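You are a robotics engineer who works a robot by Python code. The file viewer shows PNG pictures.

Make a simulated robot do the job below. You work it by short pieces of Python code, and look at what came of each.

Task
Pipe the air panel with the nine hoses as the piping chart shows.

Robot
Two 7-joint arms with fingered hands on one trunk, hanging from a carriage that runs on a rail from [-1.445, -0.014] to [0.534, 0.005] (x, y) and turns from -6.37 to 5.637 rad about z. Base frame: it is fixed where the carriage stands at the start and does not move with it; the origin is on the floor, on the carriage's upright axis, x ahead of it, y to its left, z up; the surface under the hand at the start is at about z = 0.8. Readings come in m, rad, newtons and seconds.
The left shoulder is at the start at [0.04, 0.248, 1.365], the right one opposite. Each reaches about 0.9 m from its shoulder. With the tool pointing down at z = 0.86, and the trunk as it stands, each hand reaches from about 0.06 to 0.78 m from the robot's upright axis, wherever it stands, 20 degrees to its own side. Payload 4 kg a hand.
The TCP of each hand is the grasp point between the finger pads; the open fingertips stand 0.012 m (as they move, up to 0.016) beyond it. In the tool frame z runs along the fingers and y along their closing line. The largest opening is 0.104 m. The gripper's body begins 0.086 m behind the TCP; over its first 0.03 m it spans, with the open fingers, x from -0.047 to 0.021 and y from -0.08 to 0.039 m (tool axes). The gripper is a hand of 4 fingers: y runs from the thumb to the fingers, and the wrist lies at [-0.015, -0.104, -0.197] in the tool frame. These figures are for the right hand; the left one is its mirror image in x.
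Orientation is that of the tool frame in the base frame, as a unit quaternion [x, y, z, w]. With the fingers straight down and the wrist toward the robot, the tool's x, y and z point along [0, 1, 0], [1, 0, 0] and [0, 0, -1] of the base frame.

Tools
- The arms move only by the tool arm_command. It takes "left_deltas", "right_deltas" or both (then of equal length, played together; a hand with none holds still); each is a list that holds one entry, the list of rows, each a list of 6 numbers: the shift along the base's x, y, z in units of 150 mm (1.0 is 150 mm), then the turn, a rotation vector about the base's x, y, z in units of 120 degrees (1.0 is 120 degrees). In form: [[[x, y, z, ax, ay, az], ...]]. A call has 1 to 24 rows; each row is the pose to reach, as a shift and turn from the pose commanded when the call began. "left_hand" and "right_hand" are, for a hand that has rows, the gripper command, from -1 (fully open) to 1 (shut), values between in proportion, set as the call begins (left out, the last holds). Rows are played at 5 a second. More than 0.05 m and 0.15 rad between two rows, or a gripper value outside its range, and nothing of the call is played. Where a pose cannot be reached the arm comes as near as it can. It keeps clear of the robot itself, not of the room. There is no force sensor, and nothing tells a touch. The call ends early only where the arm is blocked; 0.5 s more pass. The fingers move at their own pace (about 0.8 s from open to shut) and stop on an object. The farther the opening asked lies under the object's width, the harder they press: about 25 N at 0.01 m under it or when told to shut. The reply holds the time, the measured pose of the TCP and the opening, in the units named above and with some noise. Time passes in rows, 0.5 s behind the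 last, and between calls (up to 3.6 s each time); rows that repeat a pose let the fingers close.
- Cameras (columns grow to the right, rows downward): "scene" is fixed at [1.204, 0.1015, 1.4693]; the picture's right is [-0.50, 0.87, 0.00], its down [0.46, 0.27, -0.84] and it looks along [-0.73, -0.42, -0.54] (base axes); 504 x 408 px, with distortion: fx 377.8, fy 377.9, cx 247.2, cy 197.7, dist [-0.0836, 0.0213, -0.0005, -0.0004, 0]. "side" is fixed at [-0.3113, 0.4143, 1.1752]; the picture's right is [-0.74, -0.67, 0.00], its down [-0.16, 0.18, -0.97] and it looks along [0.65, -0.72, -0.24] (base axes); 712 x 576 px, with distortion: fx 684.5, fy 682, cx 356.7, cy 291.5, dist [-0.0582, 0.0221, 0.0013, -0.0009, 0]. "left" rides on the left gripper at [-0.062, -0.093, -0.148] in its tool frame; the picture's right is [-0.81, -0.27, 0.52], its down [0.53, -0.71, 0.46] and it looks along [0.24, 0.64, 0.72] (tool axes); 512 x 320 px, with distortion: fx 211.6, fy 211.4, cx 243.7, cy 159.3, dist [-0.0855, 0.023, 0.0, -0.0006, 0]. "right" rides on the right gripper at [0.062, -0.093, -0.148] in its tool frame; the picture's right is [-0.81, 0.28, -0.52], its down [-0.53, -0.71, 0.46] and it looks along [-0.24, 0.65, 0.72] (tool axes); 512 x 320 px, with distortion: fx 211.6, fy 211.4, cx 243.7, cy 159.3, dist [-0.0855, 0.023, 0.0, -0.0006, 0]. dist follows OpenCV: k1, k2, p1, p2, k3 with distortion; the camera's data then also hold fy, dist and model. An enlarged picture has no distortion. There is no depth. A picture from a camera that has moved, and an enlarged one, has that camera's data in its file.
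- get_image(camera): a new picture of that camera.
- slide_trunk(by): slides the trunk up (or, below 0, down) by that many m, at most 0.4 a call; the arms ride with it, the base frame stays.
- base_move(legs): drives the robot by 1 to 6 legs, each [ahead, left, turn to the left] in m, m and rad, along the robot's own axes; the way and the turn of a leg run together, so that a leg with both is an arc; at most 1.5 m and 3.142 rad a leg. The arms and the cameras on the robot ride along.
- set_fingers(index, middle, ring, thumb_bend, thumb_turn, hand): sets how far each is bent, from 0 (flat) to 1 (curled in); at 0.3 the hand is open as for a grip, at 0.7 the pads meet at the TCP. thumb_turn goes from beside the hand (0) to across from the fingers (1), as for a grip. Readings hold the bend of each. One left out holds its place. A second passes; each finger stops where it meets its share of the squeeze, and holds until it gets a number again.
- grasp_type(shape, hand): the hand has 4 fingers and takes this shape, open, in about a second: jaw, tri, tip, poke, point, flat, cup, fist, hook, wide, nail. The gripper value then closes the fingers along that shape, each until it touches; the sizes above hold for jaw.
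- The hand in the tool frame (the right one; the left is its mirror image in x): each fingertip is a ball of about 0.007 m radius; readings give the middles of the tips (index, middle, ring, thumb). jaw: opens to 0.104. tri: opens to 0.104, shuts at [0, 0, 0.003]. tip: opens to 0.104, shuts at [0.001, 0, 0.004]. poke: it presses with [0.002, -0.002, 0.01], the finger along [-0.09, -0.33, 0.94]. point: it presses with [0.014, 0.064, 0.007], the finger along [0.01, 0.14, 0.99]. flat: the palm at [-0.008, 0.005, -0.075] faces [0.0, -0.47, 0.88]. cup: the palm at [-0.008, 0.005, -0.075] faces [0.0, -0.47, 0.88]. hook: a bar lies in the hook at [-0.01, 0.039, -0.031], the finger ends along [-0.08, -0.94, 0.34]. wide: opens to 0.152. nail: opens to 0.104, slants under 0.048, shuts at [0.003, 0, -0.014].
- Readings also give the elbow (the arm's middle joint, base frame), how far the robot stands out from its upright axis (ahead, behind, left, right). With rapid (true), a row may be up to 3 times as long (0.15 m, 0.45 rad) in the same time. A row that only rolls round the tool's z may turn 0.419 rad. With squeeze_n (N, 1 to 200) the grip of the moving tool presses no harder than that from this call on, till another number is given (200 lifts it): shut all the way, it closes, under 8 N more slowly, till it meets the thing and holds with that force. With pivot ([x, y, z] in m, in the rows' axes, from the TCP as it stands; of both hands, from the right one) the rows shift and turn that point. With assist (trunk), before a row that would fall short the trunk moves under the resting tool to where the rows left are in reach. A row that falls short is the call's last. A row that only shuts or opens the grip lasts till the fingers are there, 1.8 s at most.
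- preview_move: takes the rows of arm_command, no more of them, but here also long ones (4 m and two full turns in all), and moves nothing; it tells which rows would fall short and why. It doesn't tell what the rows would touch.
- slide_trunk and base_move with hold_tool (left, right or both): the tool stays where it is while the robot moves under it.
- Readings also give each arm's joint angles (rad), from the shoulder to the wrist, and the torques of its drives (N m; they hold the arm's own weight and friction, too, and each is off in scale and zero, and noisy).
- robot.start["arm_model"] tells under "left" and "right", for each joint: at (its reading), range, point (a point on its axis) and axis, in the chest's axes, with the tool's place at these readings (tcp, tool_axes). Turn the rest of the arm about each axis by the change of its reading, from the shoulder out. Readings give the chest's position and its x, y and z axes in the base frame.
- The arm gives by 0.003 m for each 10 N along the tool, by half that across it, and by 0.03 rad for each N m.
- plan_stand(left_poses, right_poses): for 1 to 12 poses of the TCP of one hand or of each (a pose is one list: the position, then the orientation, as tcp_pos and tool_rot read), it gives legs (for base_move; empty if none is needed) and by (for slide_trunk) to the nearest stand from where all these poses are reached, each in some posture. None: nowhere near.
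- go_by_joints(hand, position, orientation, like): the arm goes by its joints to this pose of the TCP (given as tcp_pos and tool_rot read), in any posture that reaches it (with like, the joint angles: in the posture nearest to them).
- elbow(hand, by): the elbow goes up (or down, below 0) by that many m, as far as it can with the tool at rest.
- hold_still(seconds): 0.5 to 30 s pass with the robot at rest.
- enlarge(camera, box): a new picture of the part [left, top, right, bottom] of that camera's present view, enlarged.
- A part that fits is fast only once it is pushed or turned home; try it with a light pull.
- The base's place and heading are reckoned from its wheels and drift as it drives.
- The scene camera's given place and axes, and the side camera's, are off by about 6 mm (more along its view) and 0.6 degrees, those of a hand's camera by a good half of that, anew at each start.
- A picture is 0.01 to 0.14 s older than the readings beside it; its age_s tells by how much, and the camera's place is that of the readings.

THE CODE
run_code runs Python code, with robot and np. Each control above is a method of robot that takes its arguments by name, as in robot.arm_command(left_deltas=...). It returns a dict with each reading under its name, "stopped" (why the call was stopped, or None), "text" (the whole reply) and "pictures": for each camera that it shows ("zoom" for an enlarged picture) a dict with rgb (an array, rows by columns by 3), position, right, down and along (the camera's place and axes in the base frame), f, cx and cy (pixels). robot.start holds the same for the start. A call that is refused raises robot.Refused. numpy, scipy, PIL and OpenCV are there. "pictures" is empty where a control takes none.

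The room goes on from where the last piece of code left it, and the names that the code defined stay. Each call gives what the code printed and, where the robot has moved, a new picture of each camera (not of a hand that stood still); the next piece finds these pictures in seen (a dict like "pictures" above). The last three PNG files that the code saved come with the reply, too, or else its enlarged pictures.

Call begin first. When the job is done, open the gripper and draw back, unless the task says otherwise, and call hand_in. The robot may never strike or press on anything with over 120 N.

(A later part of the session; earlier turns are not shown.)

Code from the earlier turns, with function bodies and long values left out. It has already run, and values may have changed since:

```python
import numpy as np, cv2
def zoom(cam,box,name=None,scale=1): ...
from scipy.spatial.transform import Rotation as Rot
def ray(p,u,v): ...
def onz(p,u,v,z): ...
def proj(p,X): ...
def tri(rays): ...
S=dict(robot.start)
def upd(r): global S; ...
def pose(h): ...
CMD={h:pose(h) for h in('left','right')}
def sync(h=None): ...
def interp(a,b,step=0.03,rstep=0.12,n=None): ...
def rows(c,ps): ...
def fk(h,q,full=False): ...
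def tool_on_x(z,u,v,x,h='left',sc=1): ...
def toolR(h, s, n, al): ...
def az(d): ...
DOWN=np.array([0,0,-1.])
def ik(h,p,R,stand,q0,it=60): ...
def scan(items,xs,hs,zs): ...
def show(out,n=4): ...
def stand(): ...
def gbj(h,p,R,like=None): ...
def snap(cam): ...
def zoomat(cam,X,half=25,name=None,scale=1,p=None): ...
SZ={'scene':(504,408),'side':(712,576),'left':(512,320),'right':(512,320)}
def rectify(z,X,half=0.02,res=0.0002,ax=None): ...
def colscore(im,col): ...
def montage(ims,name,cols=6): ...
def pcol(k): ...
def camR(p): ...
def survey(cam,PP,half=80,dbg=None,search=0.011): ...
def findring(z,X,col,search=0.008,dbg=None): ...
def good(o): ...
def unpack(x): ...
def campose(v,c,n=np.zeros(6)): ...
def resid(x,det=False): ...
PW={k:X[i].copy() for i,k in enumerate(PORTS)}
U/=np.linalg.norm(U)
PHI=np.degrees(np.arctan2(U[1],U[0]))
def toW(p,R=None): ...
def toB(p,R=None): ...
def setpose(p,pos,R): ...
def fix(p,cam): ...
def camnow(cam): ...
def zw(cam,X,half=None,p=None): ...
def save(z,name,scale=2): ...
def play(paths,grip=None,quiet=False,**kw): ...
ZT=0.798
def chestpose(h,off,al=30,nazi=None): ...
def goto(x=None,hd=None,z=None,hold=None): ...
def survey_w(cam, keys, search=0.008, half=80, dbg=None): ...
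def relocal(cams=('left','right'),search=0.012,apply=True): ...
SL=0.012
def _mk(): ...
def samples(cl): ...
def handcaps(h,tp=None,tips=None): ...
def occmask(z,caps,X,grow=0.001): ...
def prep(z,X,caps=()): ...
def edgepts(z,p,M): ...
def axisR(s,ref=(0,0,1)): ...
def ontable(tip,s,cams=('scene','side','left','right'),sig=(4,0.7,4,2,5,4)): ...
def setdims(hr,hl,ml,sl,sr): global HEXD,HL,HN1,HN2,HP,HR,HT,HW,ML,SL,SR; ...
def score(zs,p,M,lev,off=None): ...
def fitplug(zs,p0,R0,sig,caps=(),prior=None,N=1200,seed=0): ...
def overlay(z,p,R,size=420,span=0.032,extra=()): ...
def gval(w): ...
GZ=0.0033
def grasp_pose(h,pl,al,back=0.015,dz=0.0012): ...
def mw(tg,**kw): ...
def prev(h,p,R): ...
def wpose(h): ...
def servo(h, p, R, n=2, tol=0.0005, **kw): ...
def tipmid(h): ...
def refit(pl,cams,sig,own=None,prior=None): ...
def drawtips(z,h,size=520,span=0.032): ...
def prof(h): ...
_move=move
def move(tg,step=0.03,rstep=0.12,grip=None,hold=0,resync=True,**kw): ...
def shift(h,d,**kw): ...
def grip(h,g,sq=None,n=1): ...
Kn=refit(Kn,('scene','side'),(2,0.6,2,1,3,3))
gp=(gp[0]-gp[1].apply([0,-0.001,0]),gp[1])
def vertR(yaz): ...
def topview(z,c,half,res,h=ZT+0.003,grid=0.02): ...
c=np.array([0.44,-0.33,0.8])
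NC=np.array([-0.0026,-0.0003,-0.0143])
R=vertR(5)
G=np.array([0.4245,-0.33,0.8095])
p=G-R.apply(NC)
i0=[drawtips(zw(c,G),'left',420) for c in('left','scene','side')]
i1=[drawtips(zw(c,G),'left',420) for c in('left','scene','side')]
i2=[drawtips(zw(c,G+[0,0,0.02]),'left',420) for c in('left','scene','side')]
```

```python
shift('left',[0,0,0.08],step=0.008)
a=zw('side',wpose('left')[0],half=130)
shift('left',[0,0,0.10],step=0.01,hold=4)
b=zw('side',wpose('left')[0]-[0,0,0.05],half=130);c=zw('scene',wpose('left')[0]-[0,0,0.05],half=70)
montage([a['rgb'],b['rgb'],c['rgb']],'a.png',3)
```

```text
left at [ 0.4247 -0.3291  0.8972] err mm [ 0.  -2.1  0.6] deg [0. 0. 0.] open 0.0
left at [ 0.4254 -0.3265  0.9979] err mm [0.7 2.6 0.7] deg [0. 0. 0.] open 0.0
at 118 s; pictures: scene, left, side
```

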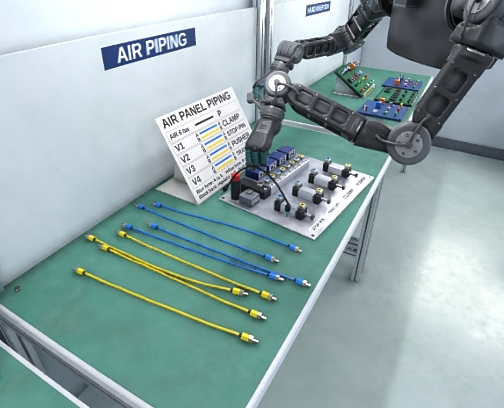

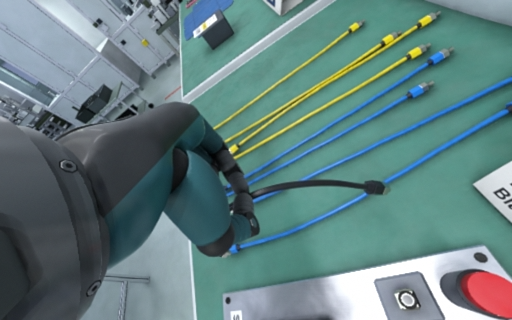

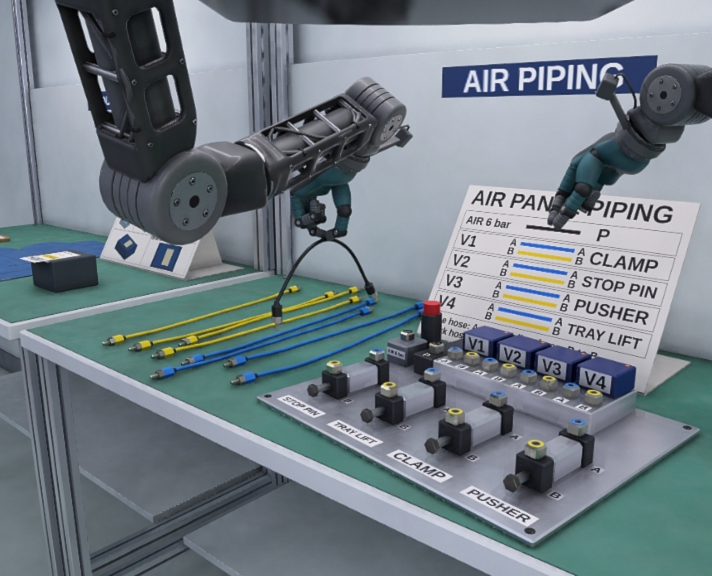

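```python
def chk(h,p,R,st=None):
    q,e,m,P=ik(h,np.array(p),R,st or stand(),S[h+'_joint angles']);print(h,np.round(q,2),'err',round(e,4),'margin',round(m,2),'elbow',np.round(P[3],2))
for st in [stand(),(0.1,-70,1.41),(0.15,-80,1.45)]:
    print(st)
    chk('left',[0.36,-0.34,1.06],vertR(-90),st);chk('left',[0.33,-0.40,0.99],vertR(-90),st);chk('right',[0.27,-0.34,0.94],toolR('right',DOWN,az(180),42),st);chk('right',PW['P']+[0,0,0.017],toolR('right',DOWN,az(173),42),st)
shift('left',[0,0,0.07],step=0.012)
mw({'left':(np.array([0.38,-0.34,1.07]),vertR(-90))},rstep=0.07,hold=5)
print(S['left_joint angles'])
```

```text
(0.0033, np.float64(-49.86356963325699), 1.4107)
left [ 0.71  0.66 -1.04  1.97  0.71 -1.14  0.4 ] err 0.0 margin 0.54 elbow [0.48 0.1  1.22]
left [ 0.66  0.42 -1.07  1.68  0.56 -1.05  0.36] err 0.0 margin 0.83 elbow [0.43 0.05 1.18]
right [-0.23  0.17 -0.68  1.9  -0.69 -0.93  1.88] err 0.0 margin 0.57 elbow [-0.22 -0.18  1.09]
right [-0.2   0.1  -0.54  1.65 -0.79 -0.77  2.02] err 0.0 margin 0.5 elbow [-0.2  -0.17  1.09]
(0.1, -70, 1.41)
left [ 0.43  0.89 -0.91  2.33  0.42 -1.29  0.82] err 0.0 margin 0.18 elbow [0.61 0.03 1.22]
left [ 0.38  0.62 -0.92  2.03  0.27 -1.22  0.7 ] err 0.0 margin 0.48 elbow [ 0.55 -0.01  1.16]
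right [-0.21  0.28 -0.8   1.95 -0.49 -0.8   1.65] err 0.0 margin 0.56 elbow [-0.2  -0.1   1.09]
right [-0.18  0.17 -0.67  1.67 -0.58 -0.62  1.75] err 0.0 margin 0.57 elbow [-0.16 -0.1   1.09]
(0.15, -80, 1.45)
left [ 0.13  0.87 -0.8   2.38  0.16 -1.32  0.93] err 0.0 margin 0.13 elbow [ 0.64 -0.    1.23]
left [ 0.16  0.61 -0.83  2.05  0.07 -1.21  0.83] err 0.0 margin 0.46 elbow [ 0.58 -0.03  1.18]
right [-0.2   0.3  -0.81  1.85 -0.36 -0.62  1.51] err 0.0 margin 0.67 elbow [-0.17 -0.05  1.14]
right [-0.14  0.16 -0.68  1.52 -0.48 -0.44  1.6 ] err 0.0 margin 0.56 elbow [-0.12 -0.06  1.13]
left at [ 0.4252 -0.3281  1.0666] err mm [-0.2 -1.6 -1.3] deg [0. 0. 0.] open 0.0
left at [ 0.3802 -0.342   1.0709] err mm [-0.5 -1.7  1.3] deg [-0.11  0.11  0.11] open 0.0
[0.454, 0.473, -0.663, 1.95, 0.62, -1.319, 0.12]
at 126 s; pictures: scene, left, side
```

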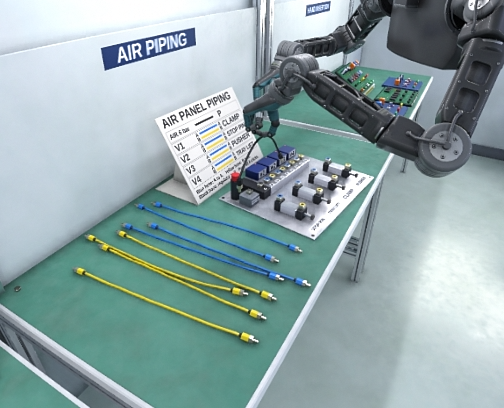

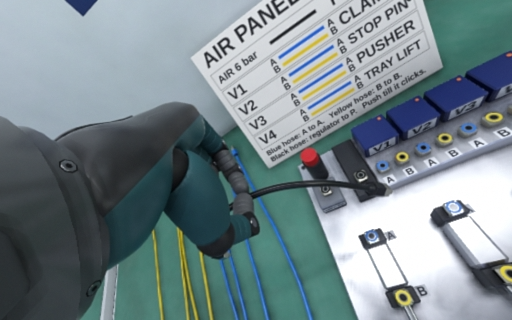

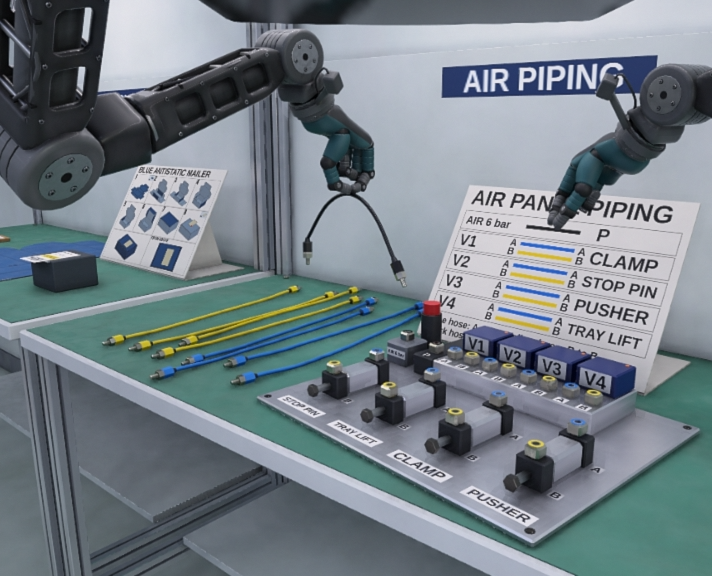

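```python
mw({'right':(np.array([0.19,-0.34,0.96]),toolR('right',DOWN,az(180),42))},grip={'right':gval(0.034)})
ims=[]
X=np.array([0.30,-0.34,0.94])
for i in range(3):
    upd(robot.hold_still(seconds=[3,0.7,0.6][i]));zz=zw('side',X,half=80);ims.append(zz['rgb'])
print([np.abs(ims[i].astype(int)-ims[0]).mean() for i in(1,2)])
zr=zw('right',X,half=70)
montage([ims[0],np.stack([i.mean(2) for i in ims],2).astype(np.uint8),zr['rgb']],'a.png',3)
```

```text
right at [ 0.1913 -0.3405  0.9563] err mm [ 0.6 -0.2 -3.3] deg [ 0.08  0.16 -0.22] open 0.0349
[np.float64(1.1433923042470742), np.float64(1.2518653567788964)]
at 133 s; pictures: scene, right, side
```

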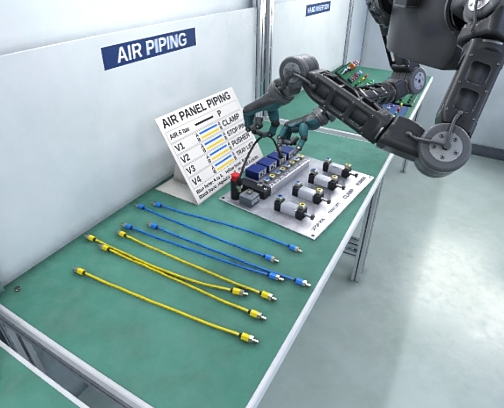

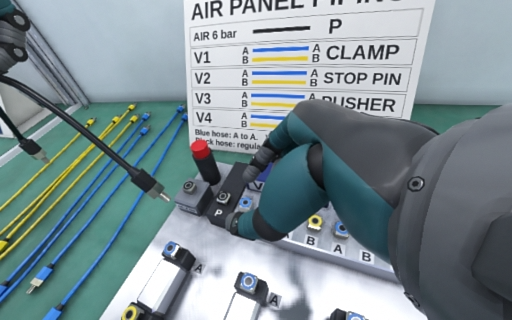

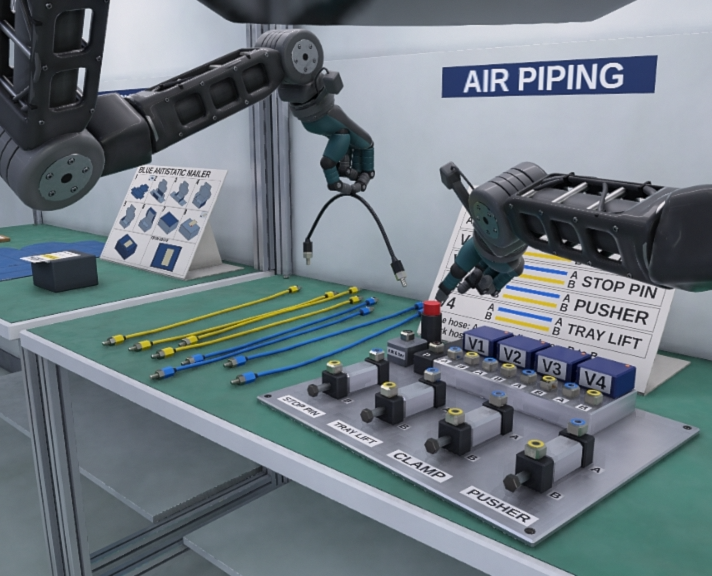

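```python
def handcaps(h,tp=None,tips=None):
    p,R=tp if tp is not None else toW(*pose(h));m=np.array([-1,1,1]) if h=='left' else np.ones(3)
    tips=np.array(tips if tips is not None else S[h+'_fingertips'])*m;i,t=tips[0],tips[3];di=i[1]-0.016;dt=t[1]+0.016
    I=[i,[0.002,0.024+di*0.85,-0.012],[0.005,0.030+di*0.6,-0.034],[0.010,0.028,-0.078]];Tb=[t,[0,-0.025+dt*0.8,-0.019],[0.003,-0.036+dt*0.5,-0.05],[0.005,-0.03,-0.095]]
    if S[h+'_shape']=='nail':
        I=[i,i+[0.001,0.015,-0.007],[0.005,0.038+di*0.6,-0.037],[0.010,0.028,-0.078]];Tb=[t,t+[0,-0.020,-0.004],[0.003,-0.044+dt*0.5,-0.052],[0.005,-0.03,-0.095]]
    M=[tips[1],[-0.01,0.008,-0.033],[-0.01,0.033,-0.030],[-0.008,0.034,-0.078]];Rg=[tips[2],[-0.028,-0.003,-0.042],[-0.030,0.023,-0.037],[-0.030,0.028,-0.083]]
    C=[]
    for ch,rs in((I,(.007,.008,.009)),(Tb,(.0075,.010,.016)),(M,(.007,.008,.009)),(Rg,(.007,.008,.009))):
        for k in range(3): C.append((ch[k],ch[k+1],rs[k]))
    C+=[([0.006,0.025,-0.083],[0.0,-0.05,-0.125],0.017),([-0.03,0.025,-0.087],[-0.028,-0.05,-0.125],0.017),([-0.012,0.028,-0.085],[-0.015,-0.05,-0.125],0.017),([-0.015,-0.075,-0.158],[-0.015,-0.104,-0.197],0.045)]
    return [(p+R.apply(np.array(a)*m),p+R.apply(np.array(b)*m),r) for a,b,r in C]
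def guess(clicks):
    # clicks: {cam:(boot uv, tip uv)} in the full pictures
    cs={c:camnow(c) for c in clicks}
    b,e1=tri([ray(cs[c],*v[0]) for c,v in clicks.items()]);t,e2=tri([ray(cs[c],*v[1]) for c,v in clicks.items()])
    s=(t-b)/np.linalg.norm(t-b);print('guess',t,s,np.linalg.norm(t-b),np.round(e1+e2,4));return (t+b)/2+s*0.009,axisR(s,(1,0,0))
g=guess({'side':((396,262),(407,286)),'right':((133,172),(169,200))})
pl=refit(g,('right','left','side','scene'),(2,2,2,5,5,25),own='right')
montage(pl[2],'a.png',4);print(pl[1].as_matrix())
```

```text
guess [ 0.2591 -0.3242  0.9562] [-0.5958  0.0821 -0.7989] 0.03945331641270116 [0.0025 0.0025 0.0017 0.0017]
plug [ 0.2682 -0.3248  0.965 ] axis [-0.5338  0.0561 -0.8437] [('right', 31.2, [-0.0, -0.0]), ('left', 19.9, [0.1, -0.9]), ('side', 31.7, [1.2, 0.3]), ('scene', 23.3, [-1.0, -0.6])]
[[ 0.0468  0.8443 -0.5338]
 [ 0.9982 -0.0199  0.0561]
 [ 0.0367 -0.5355 -0.8437]]
at 133 s; pictures: a.png
```

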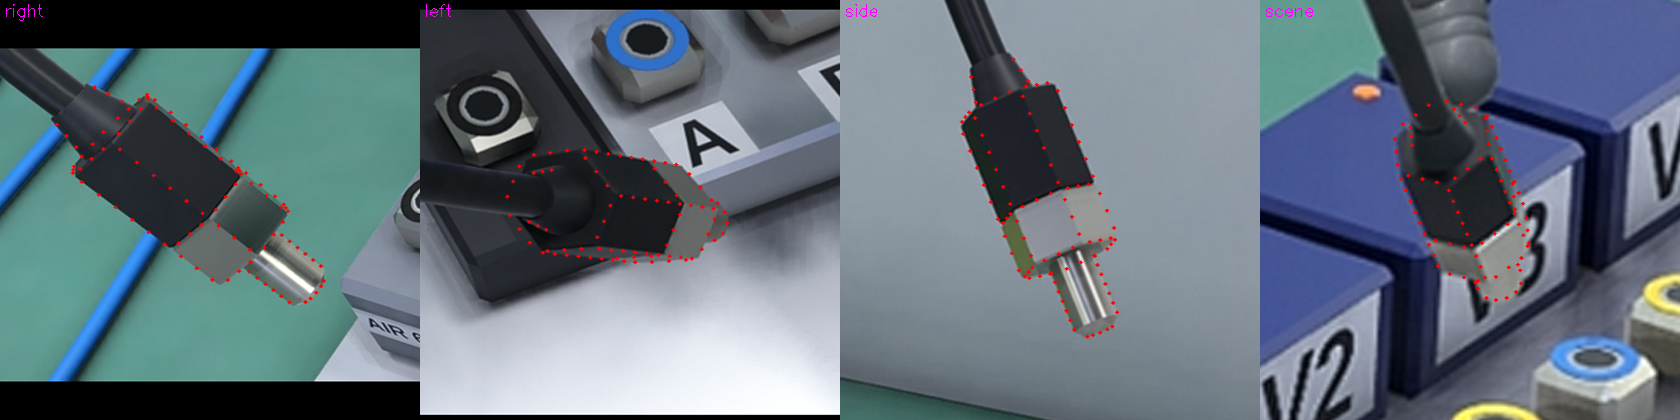

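```python
def airgrasp(h,pl,npref,al,back=0.015):
    M=pl[1].as_matrix();s=M[:,2]
    ns=[M@[np.cos(k*np.pi/3),np.sin(k*np.pi/3),0] for k in range(6)];n=max(ns,key=lambda v:v@npref)
    R=toolR(h,s,n,al);G=pl[0]-s*back
    return G-R.apply([0,0,GZ]),R,n
gp=airgrasp('right',pl,az(215),42);print(gp[0],gp[2]);chk('right',gp[0],gp[1])
mw({'right':(gp[0]+gp[2]*0.035,gp[1])},hold=2,grip={'right':gval(0.03)})
pl=refit(pl,('right','left','side','scene'),(1.5,1.5,1.5,2,2,4),own='right')
gp=airgrasp('right',pl,gp[2],42)
mw({'right':(gp[0]+gp[2]*0.012,gp[1])},hold=1,step=0.008)
pl2=refit(pl,('right','left','side','scene'),(1.5,1.5,1.5,2,2,4),own='right')
montage(pl[2]+pl2[2],'a.png',4);print(S['right_fingertips'])
```

```text
[ 0.2758 -0.3268  0.9807] [-0.7546 -0.4819  0.4454]
right [ 0.46  0.41 -1.02  1.92  0.31 -1.52  1.48] err 0.0 margin 0.49 elbow [-0.14 -0.37  1.14]
right at [ 0.2494 -0.3427  0.9986] err mm [-0.7  1.3  2.7] deg [0.05 0.31 0.05] open 0.0276
plug [ 0.2673 -0.327   0.9644] axis [-0.5289  0.0519 -0.8471] [('right', 28.5, [0.0, -0.0]), ('left', 21.8, [0.4, 0.8]), ('side', 32.8, [-0.4, -0.0]), ('scene', 24.1, [0.5, -0.3])]
right at [ 0.2667 -0.336   0.9859] err mm [ 0.1 -0.7  0.9] deg [ 0.25 -0.22  0.17] open 0.0276
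plug [ 0.2669 -0.3256  0.9645] axis [-0.5235  0.0447 -0.8509] [('right', 0.1, [0.0, 0.0]), ('left', 20.7, [-0.5, 0.2]), ('side', 25.1, [-0.2, -0.3]), ('scene', 25.0, [-0.9, -0.3])]
[[0.0016, 0.0223, 0.0033], [-0.0092, -0.0041, -0.0474], [-0.0248, -0.0076, -0.0546], [0.0007, -0.0229, 0.0037]]
at 138 s; pictures: scene, right, side, a.png
```

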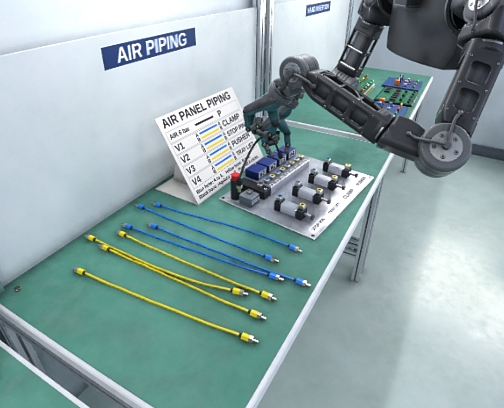

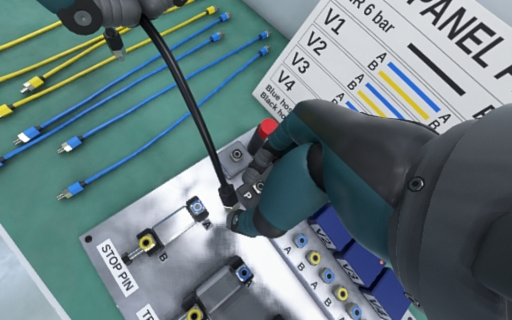

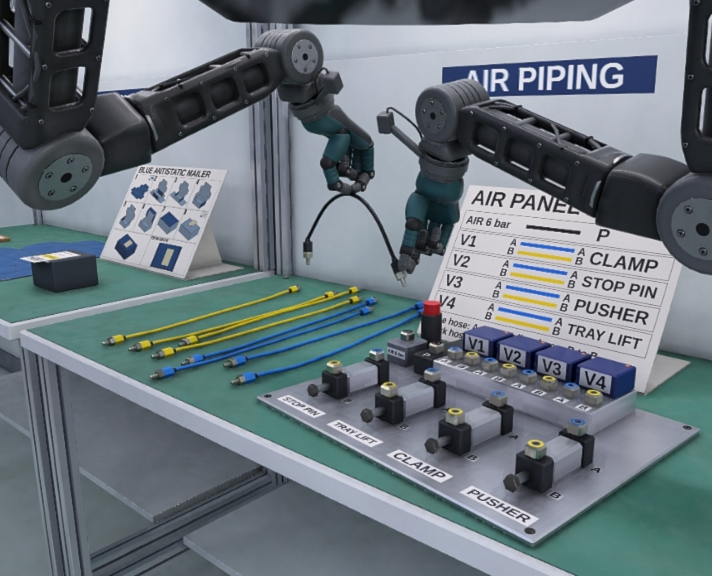

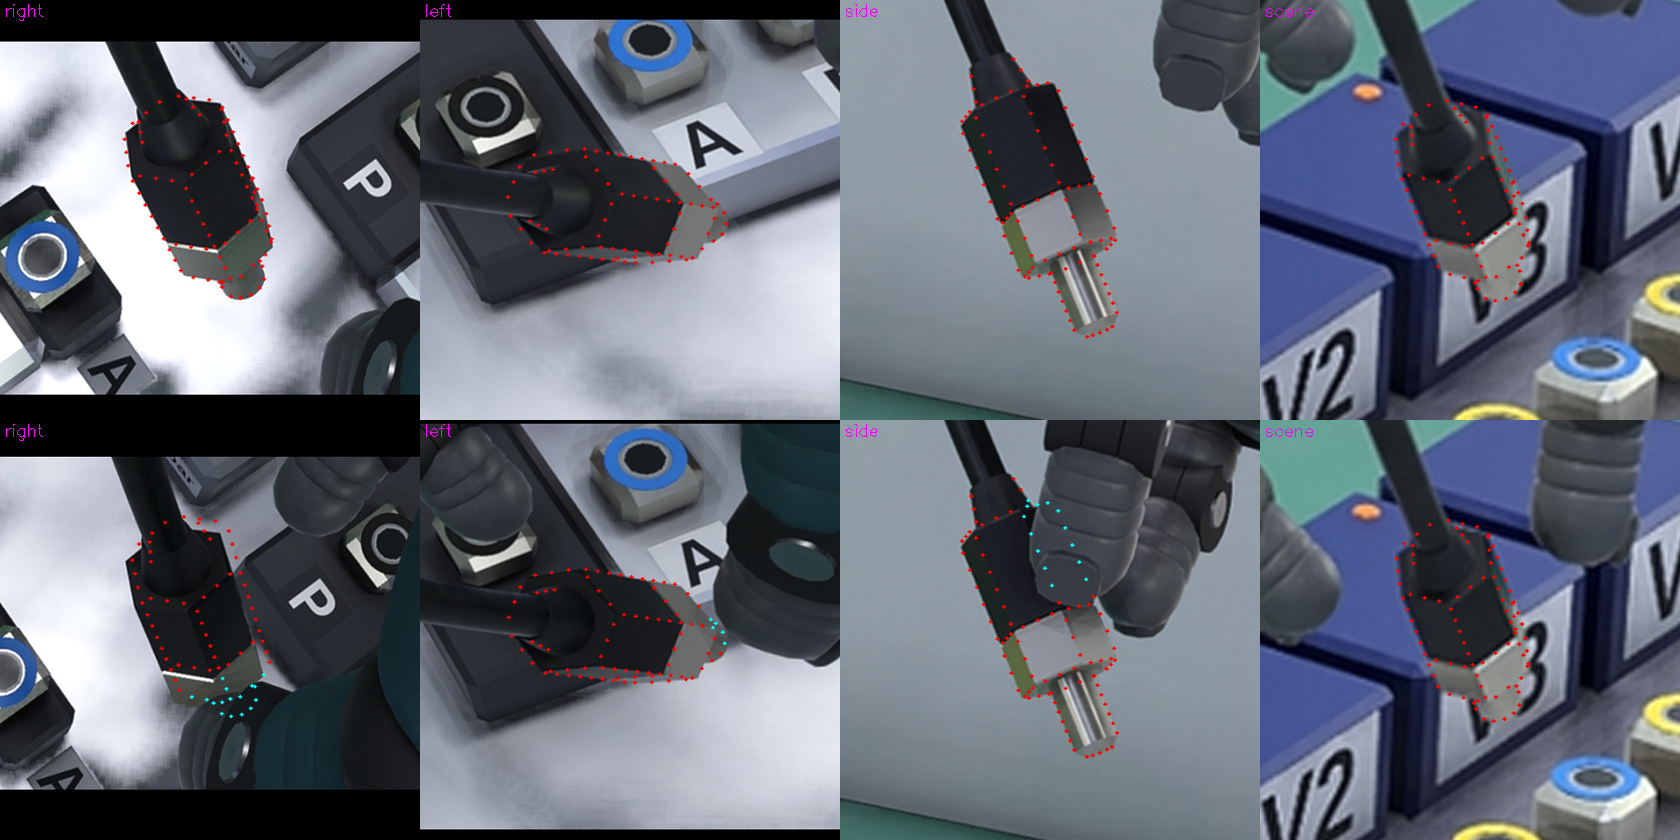

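```python
def refit(pl,cams,sig,own=None,prior=None,so=1.3,seed=0):
    zs=[]
    for c in cams:
        cp=camnow(c);u=proj(cp,pl[0])
        if 10<u[0]<SZ[c][0]-10 and 10<u[1]<SZ[c][1]-10 and (pl[0]-cp['position'])@cp['along']>0.3*np.linalg.norm(pl[0]-cp['position']): zs.append(zw(c,pl[0]+pl[1].apply([0,0,-0.008]),p=cp))
    return refit_z(pl,zs,sig,own,prior,so,seed)
def refit_z(pl,zs,sig,own=None,prior=None,so=1.3,seed=0):
    caps=handcaps('left')+handcaps('right')
    for z in zs:
        z['so']=so if z['cam'] in('left','right') else 0.2
    p,R,sc=fitplug(zs,pl[0],pl[1],sig,caps,prior,seed=seed)
    # let each hand view find its own offset, then polish
    again=False
    for z in zs:
        if z['cam'] in('left','right'):
            g=np.arange(-4,4.1,0.25);o=np.array([(a,b) for a in g for b in g]);n=len(o)
            s=score([z],np.tile(p,(n,1)),np.tile(R.as_matrix(),(n,1,1)),1,o)-0.6*((o/so)**2).sum(1);b=o[s.argmax()]
            if np.abs(b-z['off']).max()>0.5: again=True
            z['off']=b if np.abs(b-z['off']).max()>0.5 else z['off']
    if again:
        o0=[z['off'].copy() for z in zs];z2=[]
        for z,o in zip(zs,o0):
            q=dict(z)
            if z['cam'] in('left','right'): q['cx']+=o[0]*z['mm'];q['cy']+=o[1]*z['mm'];q['so']=0.4
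            z2.append(q)
        p,R,sc=fitplug(z2,p,R,(0.5,0.5,0.5,1.5,1.5,2),caps,prior,N=600)
        for z,q,o in zip(zs,z2,o0): z['off']=q['off']+(o if z['cam'] in('left','right') else 0)
        sc=[(a,b,np.round(z['off'],1).tolist()) for (a,b,c),z in zip(sc,zs)]
    print('plug',p,'axis',R.as_matrix()[:,2],sc);return p,R,[overlay(z,p,R) for z in zs],zs
def inhandframe(pl,h):
    z=[z for z in pl[3] if z['cam']==h][0];d=(z['off'][0]*z['right']+z['off'][1]*z['down'])*1e-3
    v=pl[0]-z['position'];v/=np.linalg.norm(v);d=d-v*(d@v)
    return (pl[0]+d,pl[1])
pl=refit_z(pl2,pl2[3],(1,1,1,2,2,3))
gp=airgrasp('right',inhandframe(pl,'right'),gp[2],42)
mw({'right':(gp[0],gp[1])},hold=1,step=0.005)
pl2=refit(pl,('right','left','side','scene'),(1,1,1,2,2,3))
def relgrasp(h,pl):
    p,R=wpose(h);q=inhandframe(pl,h)[0];s=pl[1].as_matrix()[:,2];y=R.as_matrix()[:,1];n=np.cross(y,s);n/=np.linalg.norm(n)
    if n@R.as_matrix()[:,2]>0: n=-n
    d=p+R.apply(tipmid(h))-q;M=pl[1].as_matrix()
    print('pinch centre rel. shoulder: back %.1f n %.1f y %.1f | alpha %.1f skew %.1f roll %.1f'%(-d@s*1e3,d@n*1e3,d@y*1e3,np.degrees(np.arccos(s@R.as_matrix()[:,2])),np.degrees(np.arcsin(s@y)),(np.degrees(np.arctan2(n@M[:,1],n@M[:,0]))+30)%60-30))
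    return d,n
relgrasp('right',pl2)
montage(pl[2]+pl2[2],'a.png',4)
```

```text
plug [ 0.2676 -0.3262  0.9648] axis [-0.5238  0.047  -0.8505] [('right', 14.7, [-1.1, 1.9]), ('left', 21.2, [0.6, 0.5]), ('side', 25.0, [-0.1, 0.1]), ('scene', 24.8, [-0.1, -0.2])]
right at [ 0.2762 -0.3266  0.9807] err mm [ 1.1 -0.2  0.9] deg [ 0.05  0.06 -0.01] open 0.0276
plug [ 0.2677 -0.3263  0.9647] axis [-0.5207  0.0399 -0.8528] [('right', 7.5, [0.2, 1.1]), ('left', 20.2, [0.6, 0.2]), ('side', 18.9, [-0.1, 0.1]), ('scene', 24.2, [-0.1, -0.1])]
pinch centre rel. shoulder: back 16.8 n -2.3 y -1.2 | alpha 42.0 skew 0.5 roll 0.0
at 139 s; pictures: scene, right, side, a.png
```

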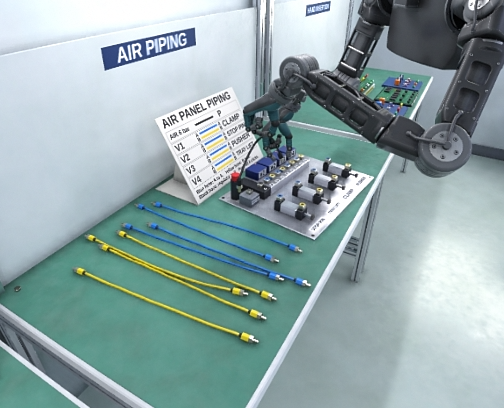

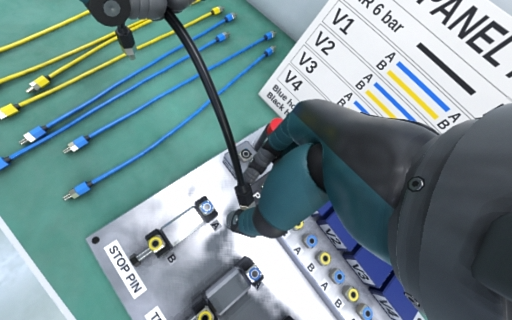

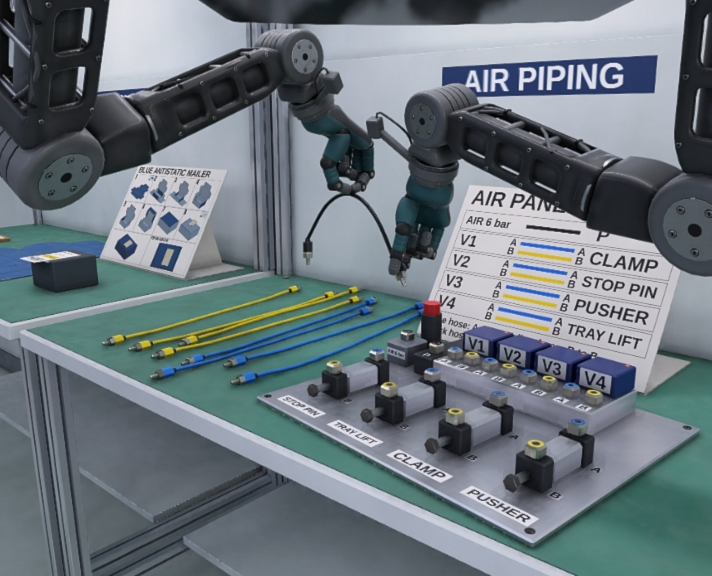

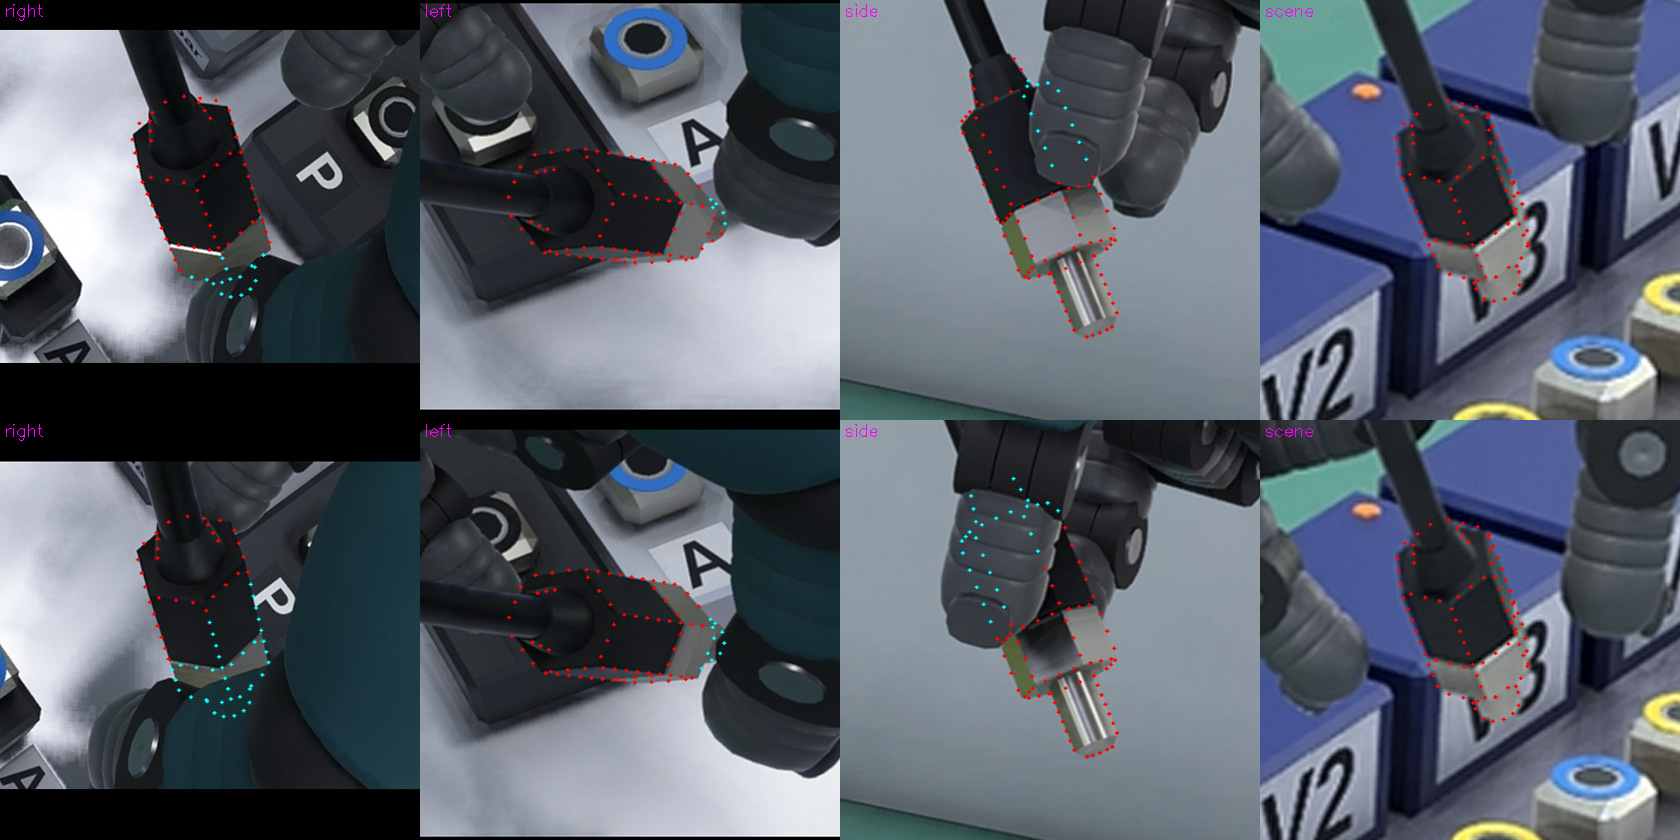

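```python
d,n=relgrasp('right',pl2)
shift('right',n*0.0015,hold=1)
grip('right',1.0,7,n=6)
pl=refit(pl2,('right','left','side','scene'),(1.5,1.5,1.5,4,4,5));relgrasp('right',pl)
grip('right',1.0,22,n=6)
pl2=refit(pl,('right','left','side','scene'),(1.5,1.5,1.5,4,4,5));relgrasp('right',pl2)
montage(pl[2]+pl2[2],'a.png',4)
```

```text
pinch centre rel. shoulder: back 16.8 n -2.3 y -1.2 | alpha 42.0 skew 0.5 roll 0.0
right at [ 0.2744 -0.3267  0.9792] err mm [-0.7  0.6 -2.2] deg [0. 0. 0.] open 0.0276
right open 0.0075 [[0.0008, 0.0109, 0.0039], [-0.0001, -0.0128, 0.0026]] dev [0.1 0.  0.1]
plug [ 0.2676 -0.3263  0.9648] axis [-0.5241  0.0393 -0.8508] [('right', 4.7, [0.1, 1.5]), ('left', 6.4, [0.8, 0.1]), ('side', 16.2, [-0.1, 0.0]), ('scene', 11.0, [-0.0, -0.0])]
pinch centre rel. shoulder: back 14.5 n -0.8 y -1.7 | alpha 42.2 skew 0.5 roll 2.7
right open 0.0067 [[0.0008, 0.0109, 0.0039], [0.0003, -0.0113, 0.0035]] dev [0. 0. 0.]
plug [ 0.2681 -0.327   0.9649] axis [-0.5166  0.0348 -0.8555] [('right', 4.7, [0.1, 1.2]), ('left', 4.7, [0.4, 0.1]), ('side', 15.6, [-0.0, 0.0]), ('scene', 9.3, [-0.0, -0.1])]
pinch centre rel. shoulder: back 13.9 n -1.3 y -1.8 | alpha 42.0 skew 0.7 roll 2.6
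at 143 s; pictures: scene, right, side, a.png
```

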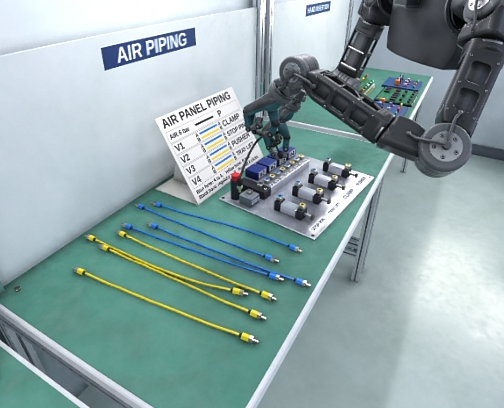

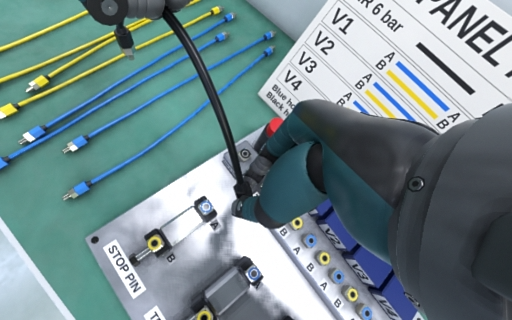

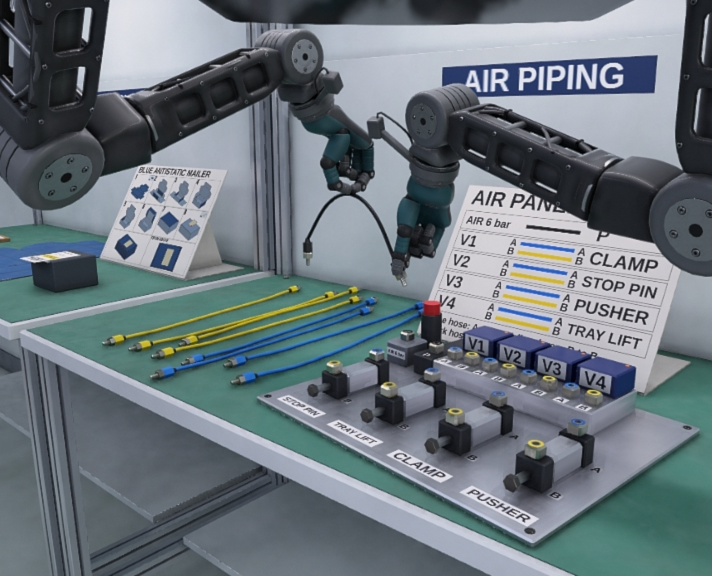

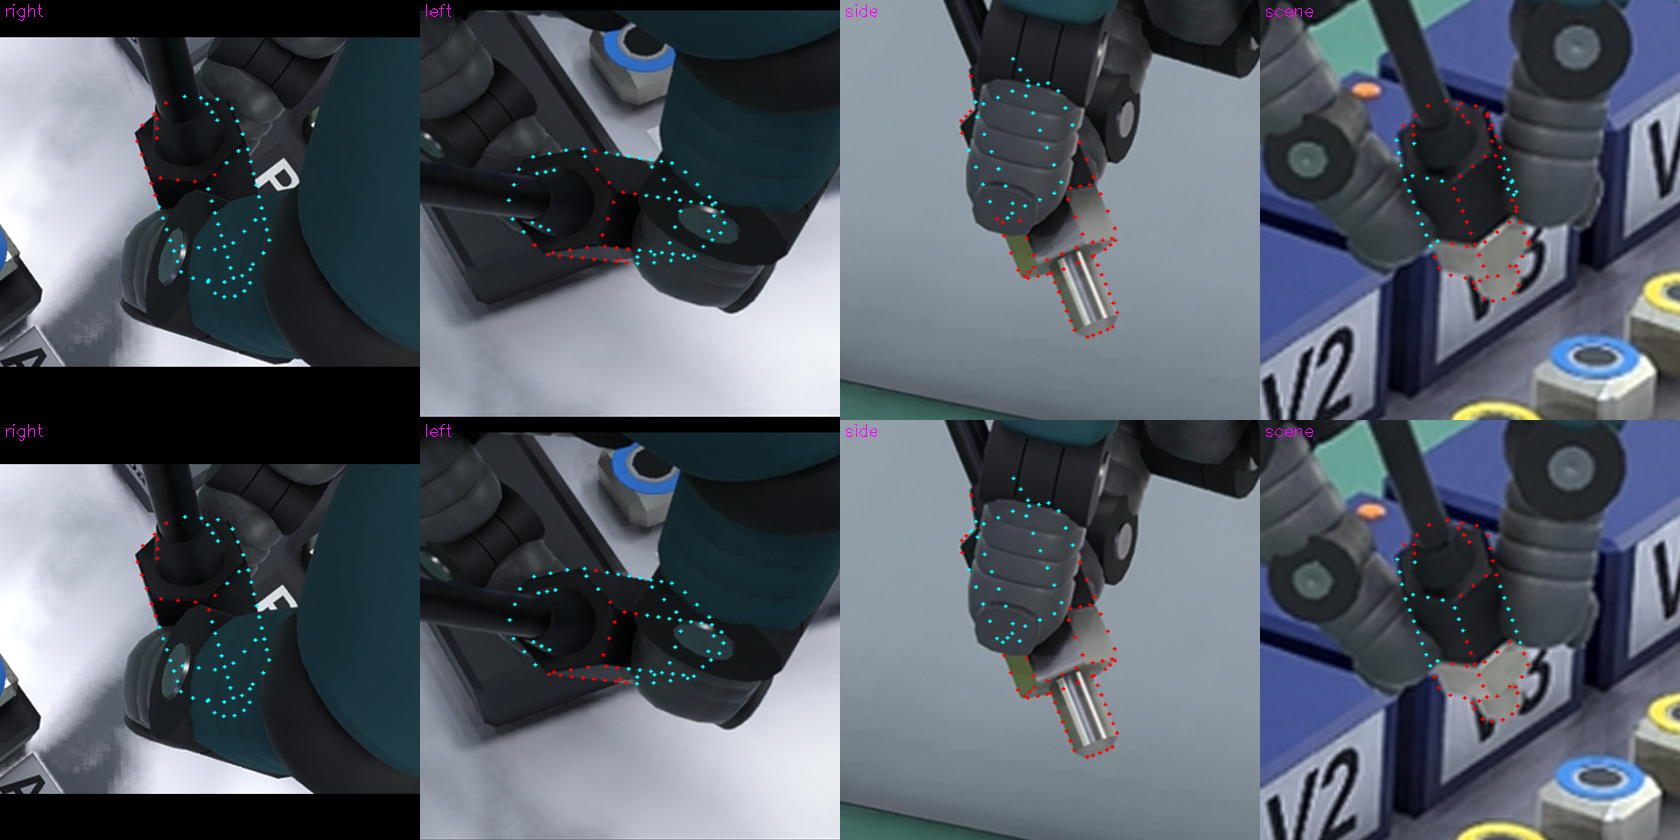

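```python
HELD={}
def sethold(h,pl):
    p,R=wpose(h);HELD[h]=(R.inv().apply(pl[0]-p),R.inv()*pl[1])
def heldpose(h):
    p,R=wpose(h);return p+R.apply(HELD[h][0]),R*HELD[h][1]
def tool_for(h,shoulder,psi,s=DOWN):
    st=HELD[h][1].as_matrix()[:,2];nt=-(np.array([0,0,1.])-st*st[2]);nt/=np.linalg.norm(nt)
    n=az(psi);n=n-s*(n@s);n/=np.linalg.norm(n)
    R=Rot.align_vectors([s,n],[st,nt])[0]
    return np.array(shoulder)-R.apply(HELD[h][0]),R
sethold('right',pl2)
port='P';PSI=178
t=tool_for('right',PW[port]+[0,0,0.012+0.045],PSI);chk('right',*t)
lp=PW[port]+U*0.08+[0,0,0.057+0.033+0.07]
mw({'right':t,'left':(lp,vertR(PHI-90))},step=0.015,rstep=0.07,hold=2)
pl=refit(heldpose('right'),('right','left','side','scene'),(1.5,1.5,1.5,4,4,5));relgrasp('right',pl)
montage(pl[2],'a.png',4)
```

```text
right [-0.2   0.18 -0.56  1.85 -0.59 -0.86  1.83] err 0.0 margin 0.58 elbow [-0.22 -0.19  1.09]
right at [ 0.2562 -0.4006  0.9261] err mm [-1.2 -1.7  0.7] deg [ 0.11 -0.01 -0.04] open 0.0067
left at [ 0.3394 -0.4106  1.0127] err mm [ 0.9  0.4 -0.1] deg [ 0.12  0.11 -0.05] open 0.0
plug [ 0.2589 -0.4005  0.9102] axis [ 0.0025  0.0261 -0.9997] [('right', 3.5, [-0.4, 0.5]), ('left', 5.0, [0.9, 0.5]), ('side', 15.4, [-0.0, -0.0]), ('scene', 16.9, [0.0, 0.0])]
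pinch centre rel. shoulder: back 14.2 n 1.0 y 0.0 | alpha 41.9 skew -0.6 roll 2.3
at 147 s; pictures: scene, right, left, side, a.png
```

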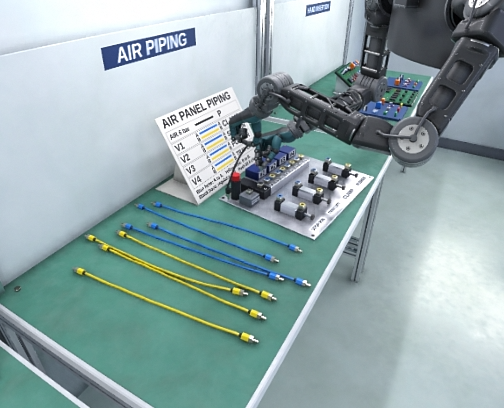

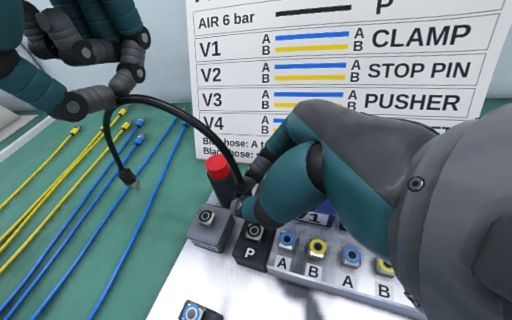

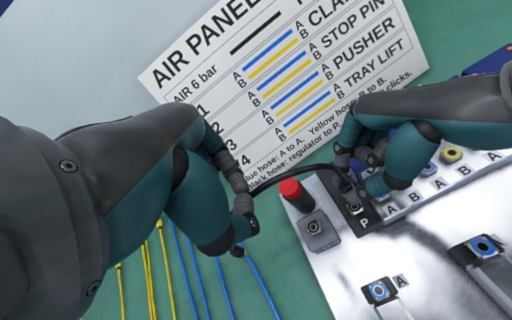

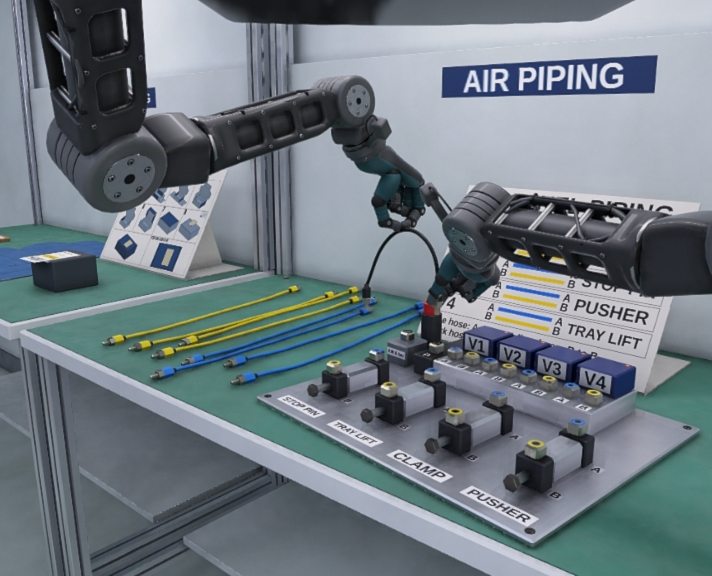

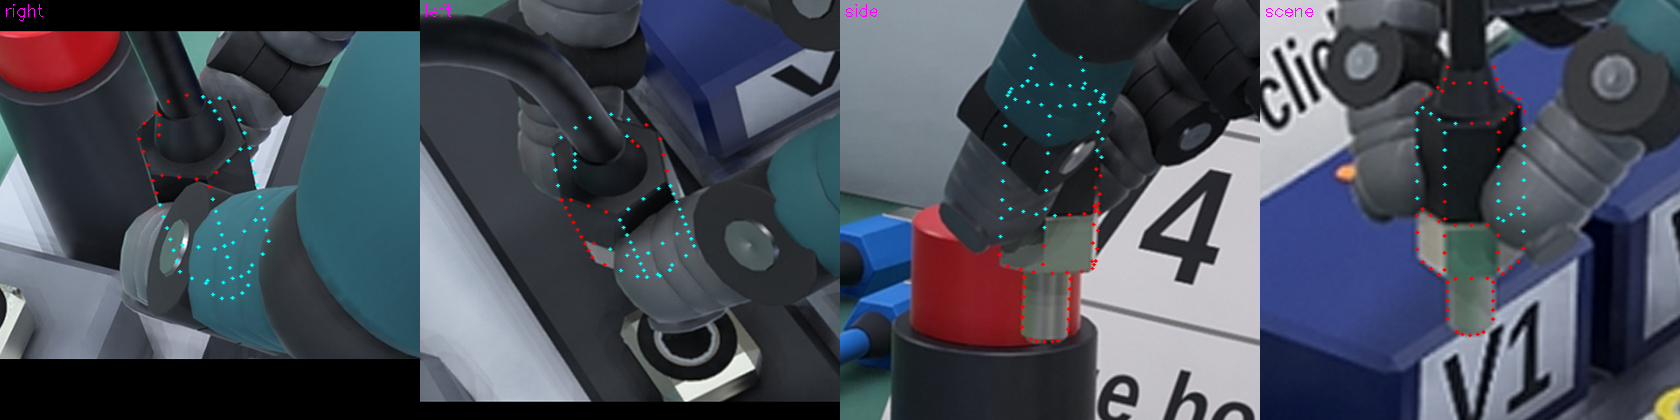

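```python
def portview(pl,port,span=0.024,size=480):
    ims=[]
    for z in pl[3]:
        c=PW[port];ims.append(overlay(z,pl[0],pl[1],size,span,extra=[c]))
    return ims
def report(pl,port):
    s=pl[1].as_matrix()[:,2];tip=pl[0]+s*SL;d=(tip-PW[port])*1e3
    print('== tip-port mm x %.2f y %.2f z %.2f | tilt x %.1f y %.1f deg | shoulder gap %.2f'%(*d,np.degrees(s[0]),np.degrees(s[1]),(pl[0]-PW[port])[2]*1e3));return d
def measure(h,cams=('side','scene','left','right'),sig=(1.2,1.2,1.2,2.5,2.5,3)):
    pl=refit(heldpose(h),cams,sig);sethold(h,pl);return pl
sethold('right',pl);PSI=166
t=tool_for('right',PW[port]+[0,0,0.012+0.010],PSI)
mw({'right':t,'left':(wpose('left')[0]-[0,0,0.04],wpose('left')[1])},step=0.01,rstep=0.05,hold=1)
pl=measure('right');report(pl,port)
mw({'right':tool_for('right',PW[port]+[0,0,0.012+0.003],PSI)},step=0.004,hold=1)
pl=measure('right');report(pl,port)
montage(portview(pl,port),'a.png',4)
save(zw('scene',PW[port]+[-0.02,0,0.02]),'b.png')
```

```text
right at [ 0.2563 -0.3998  0.8904] err mm [ 0.4  0.3 -0.7] deg [ 0.    0.06 -0.13] open 0.0067
left at [ 0.34   -0.4116  0.9733] err mm [ 0.6 -1.   0.6] deg [-0. -0.  0.] open 0.0
plug [ 0.2581 -0.4007  0.8751] axis [-0.0046  0.0148 -0.9999] [('side', 16.8, [0.0, -0.0]), ('scene', 16.7, [0.0, 0.0]), ('left', 8.1, [-0.3, -0.5]), ('right', 6.2, [-0.8, 0.2])]
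== tip-port mm x -0.31 y 0.47 z 9.91 | tilt x -0.3 y 0.8 deg | shoulder gap 21.91
right at [ 0.2566 -0.3996  0.884 ] err mm [0.1 0.3 0.5] deg [-0.01 -0.21 -0.17] open 0.0069
plug [ 0.2576 -0.4011  0.868 ] axis [-0.0098 -0.0011 -1.    ] [('side', 16.2, [-0.0, 0.0]), ('scene', 14.7, [0.0, -0.0]), ('left', 7.1, [-0.8, -0.3]), ('right', 6.2, [-0.8, -0.4])]
== tip-port mm x -0.92 y -0.08 z 2.81 | tilt x -0.6 y -0.1 deg | shoulder gap 14.81
at 154 s; pictures: scene, right, left, side, a.png, b.png
```

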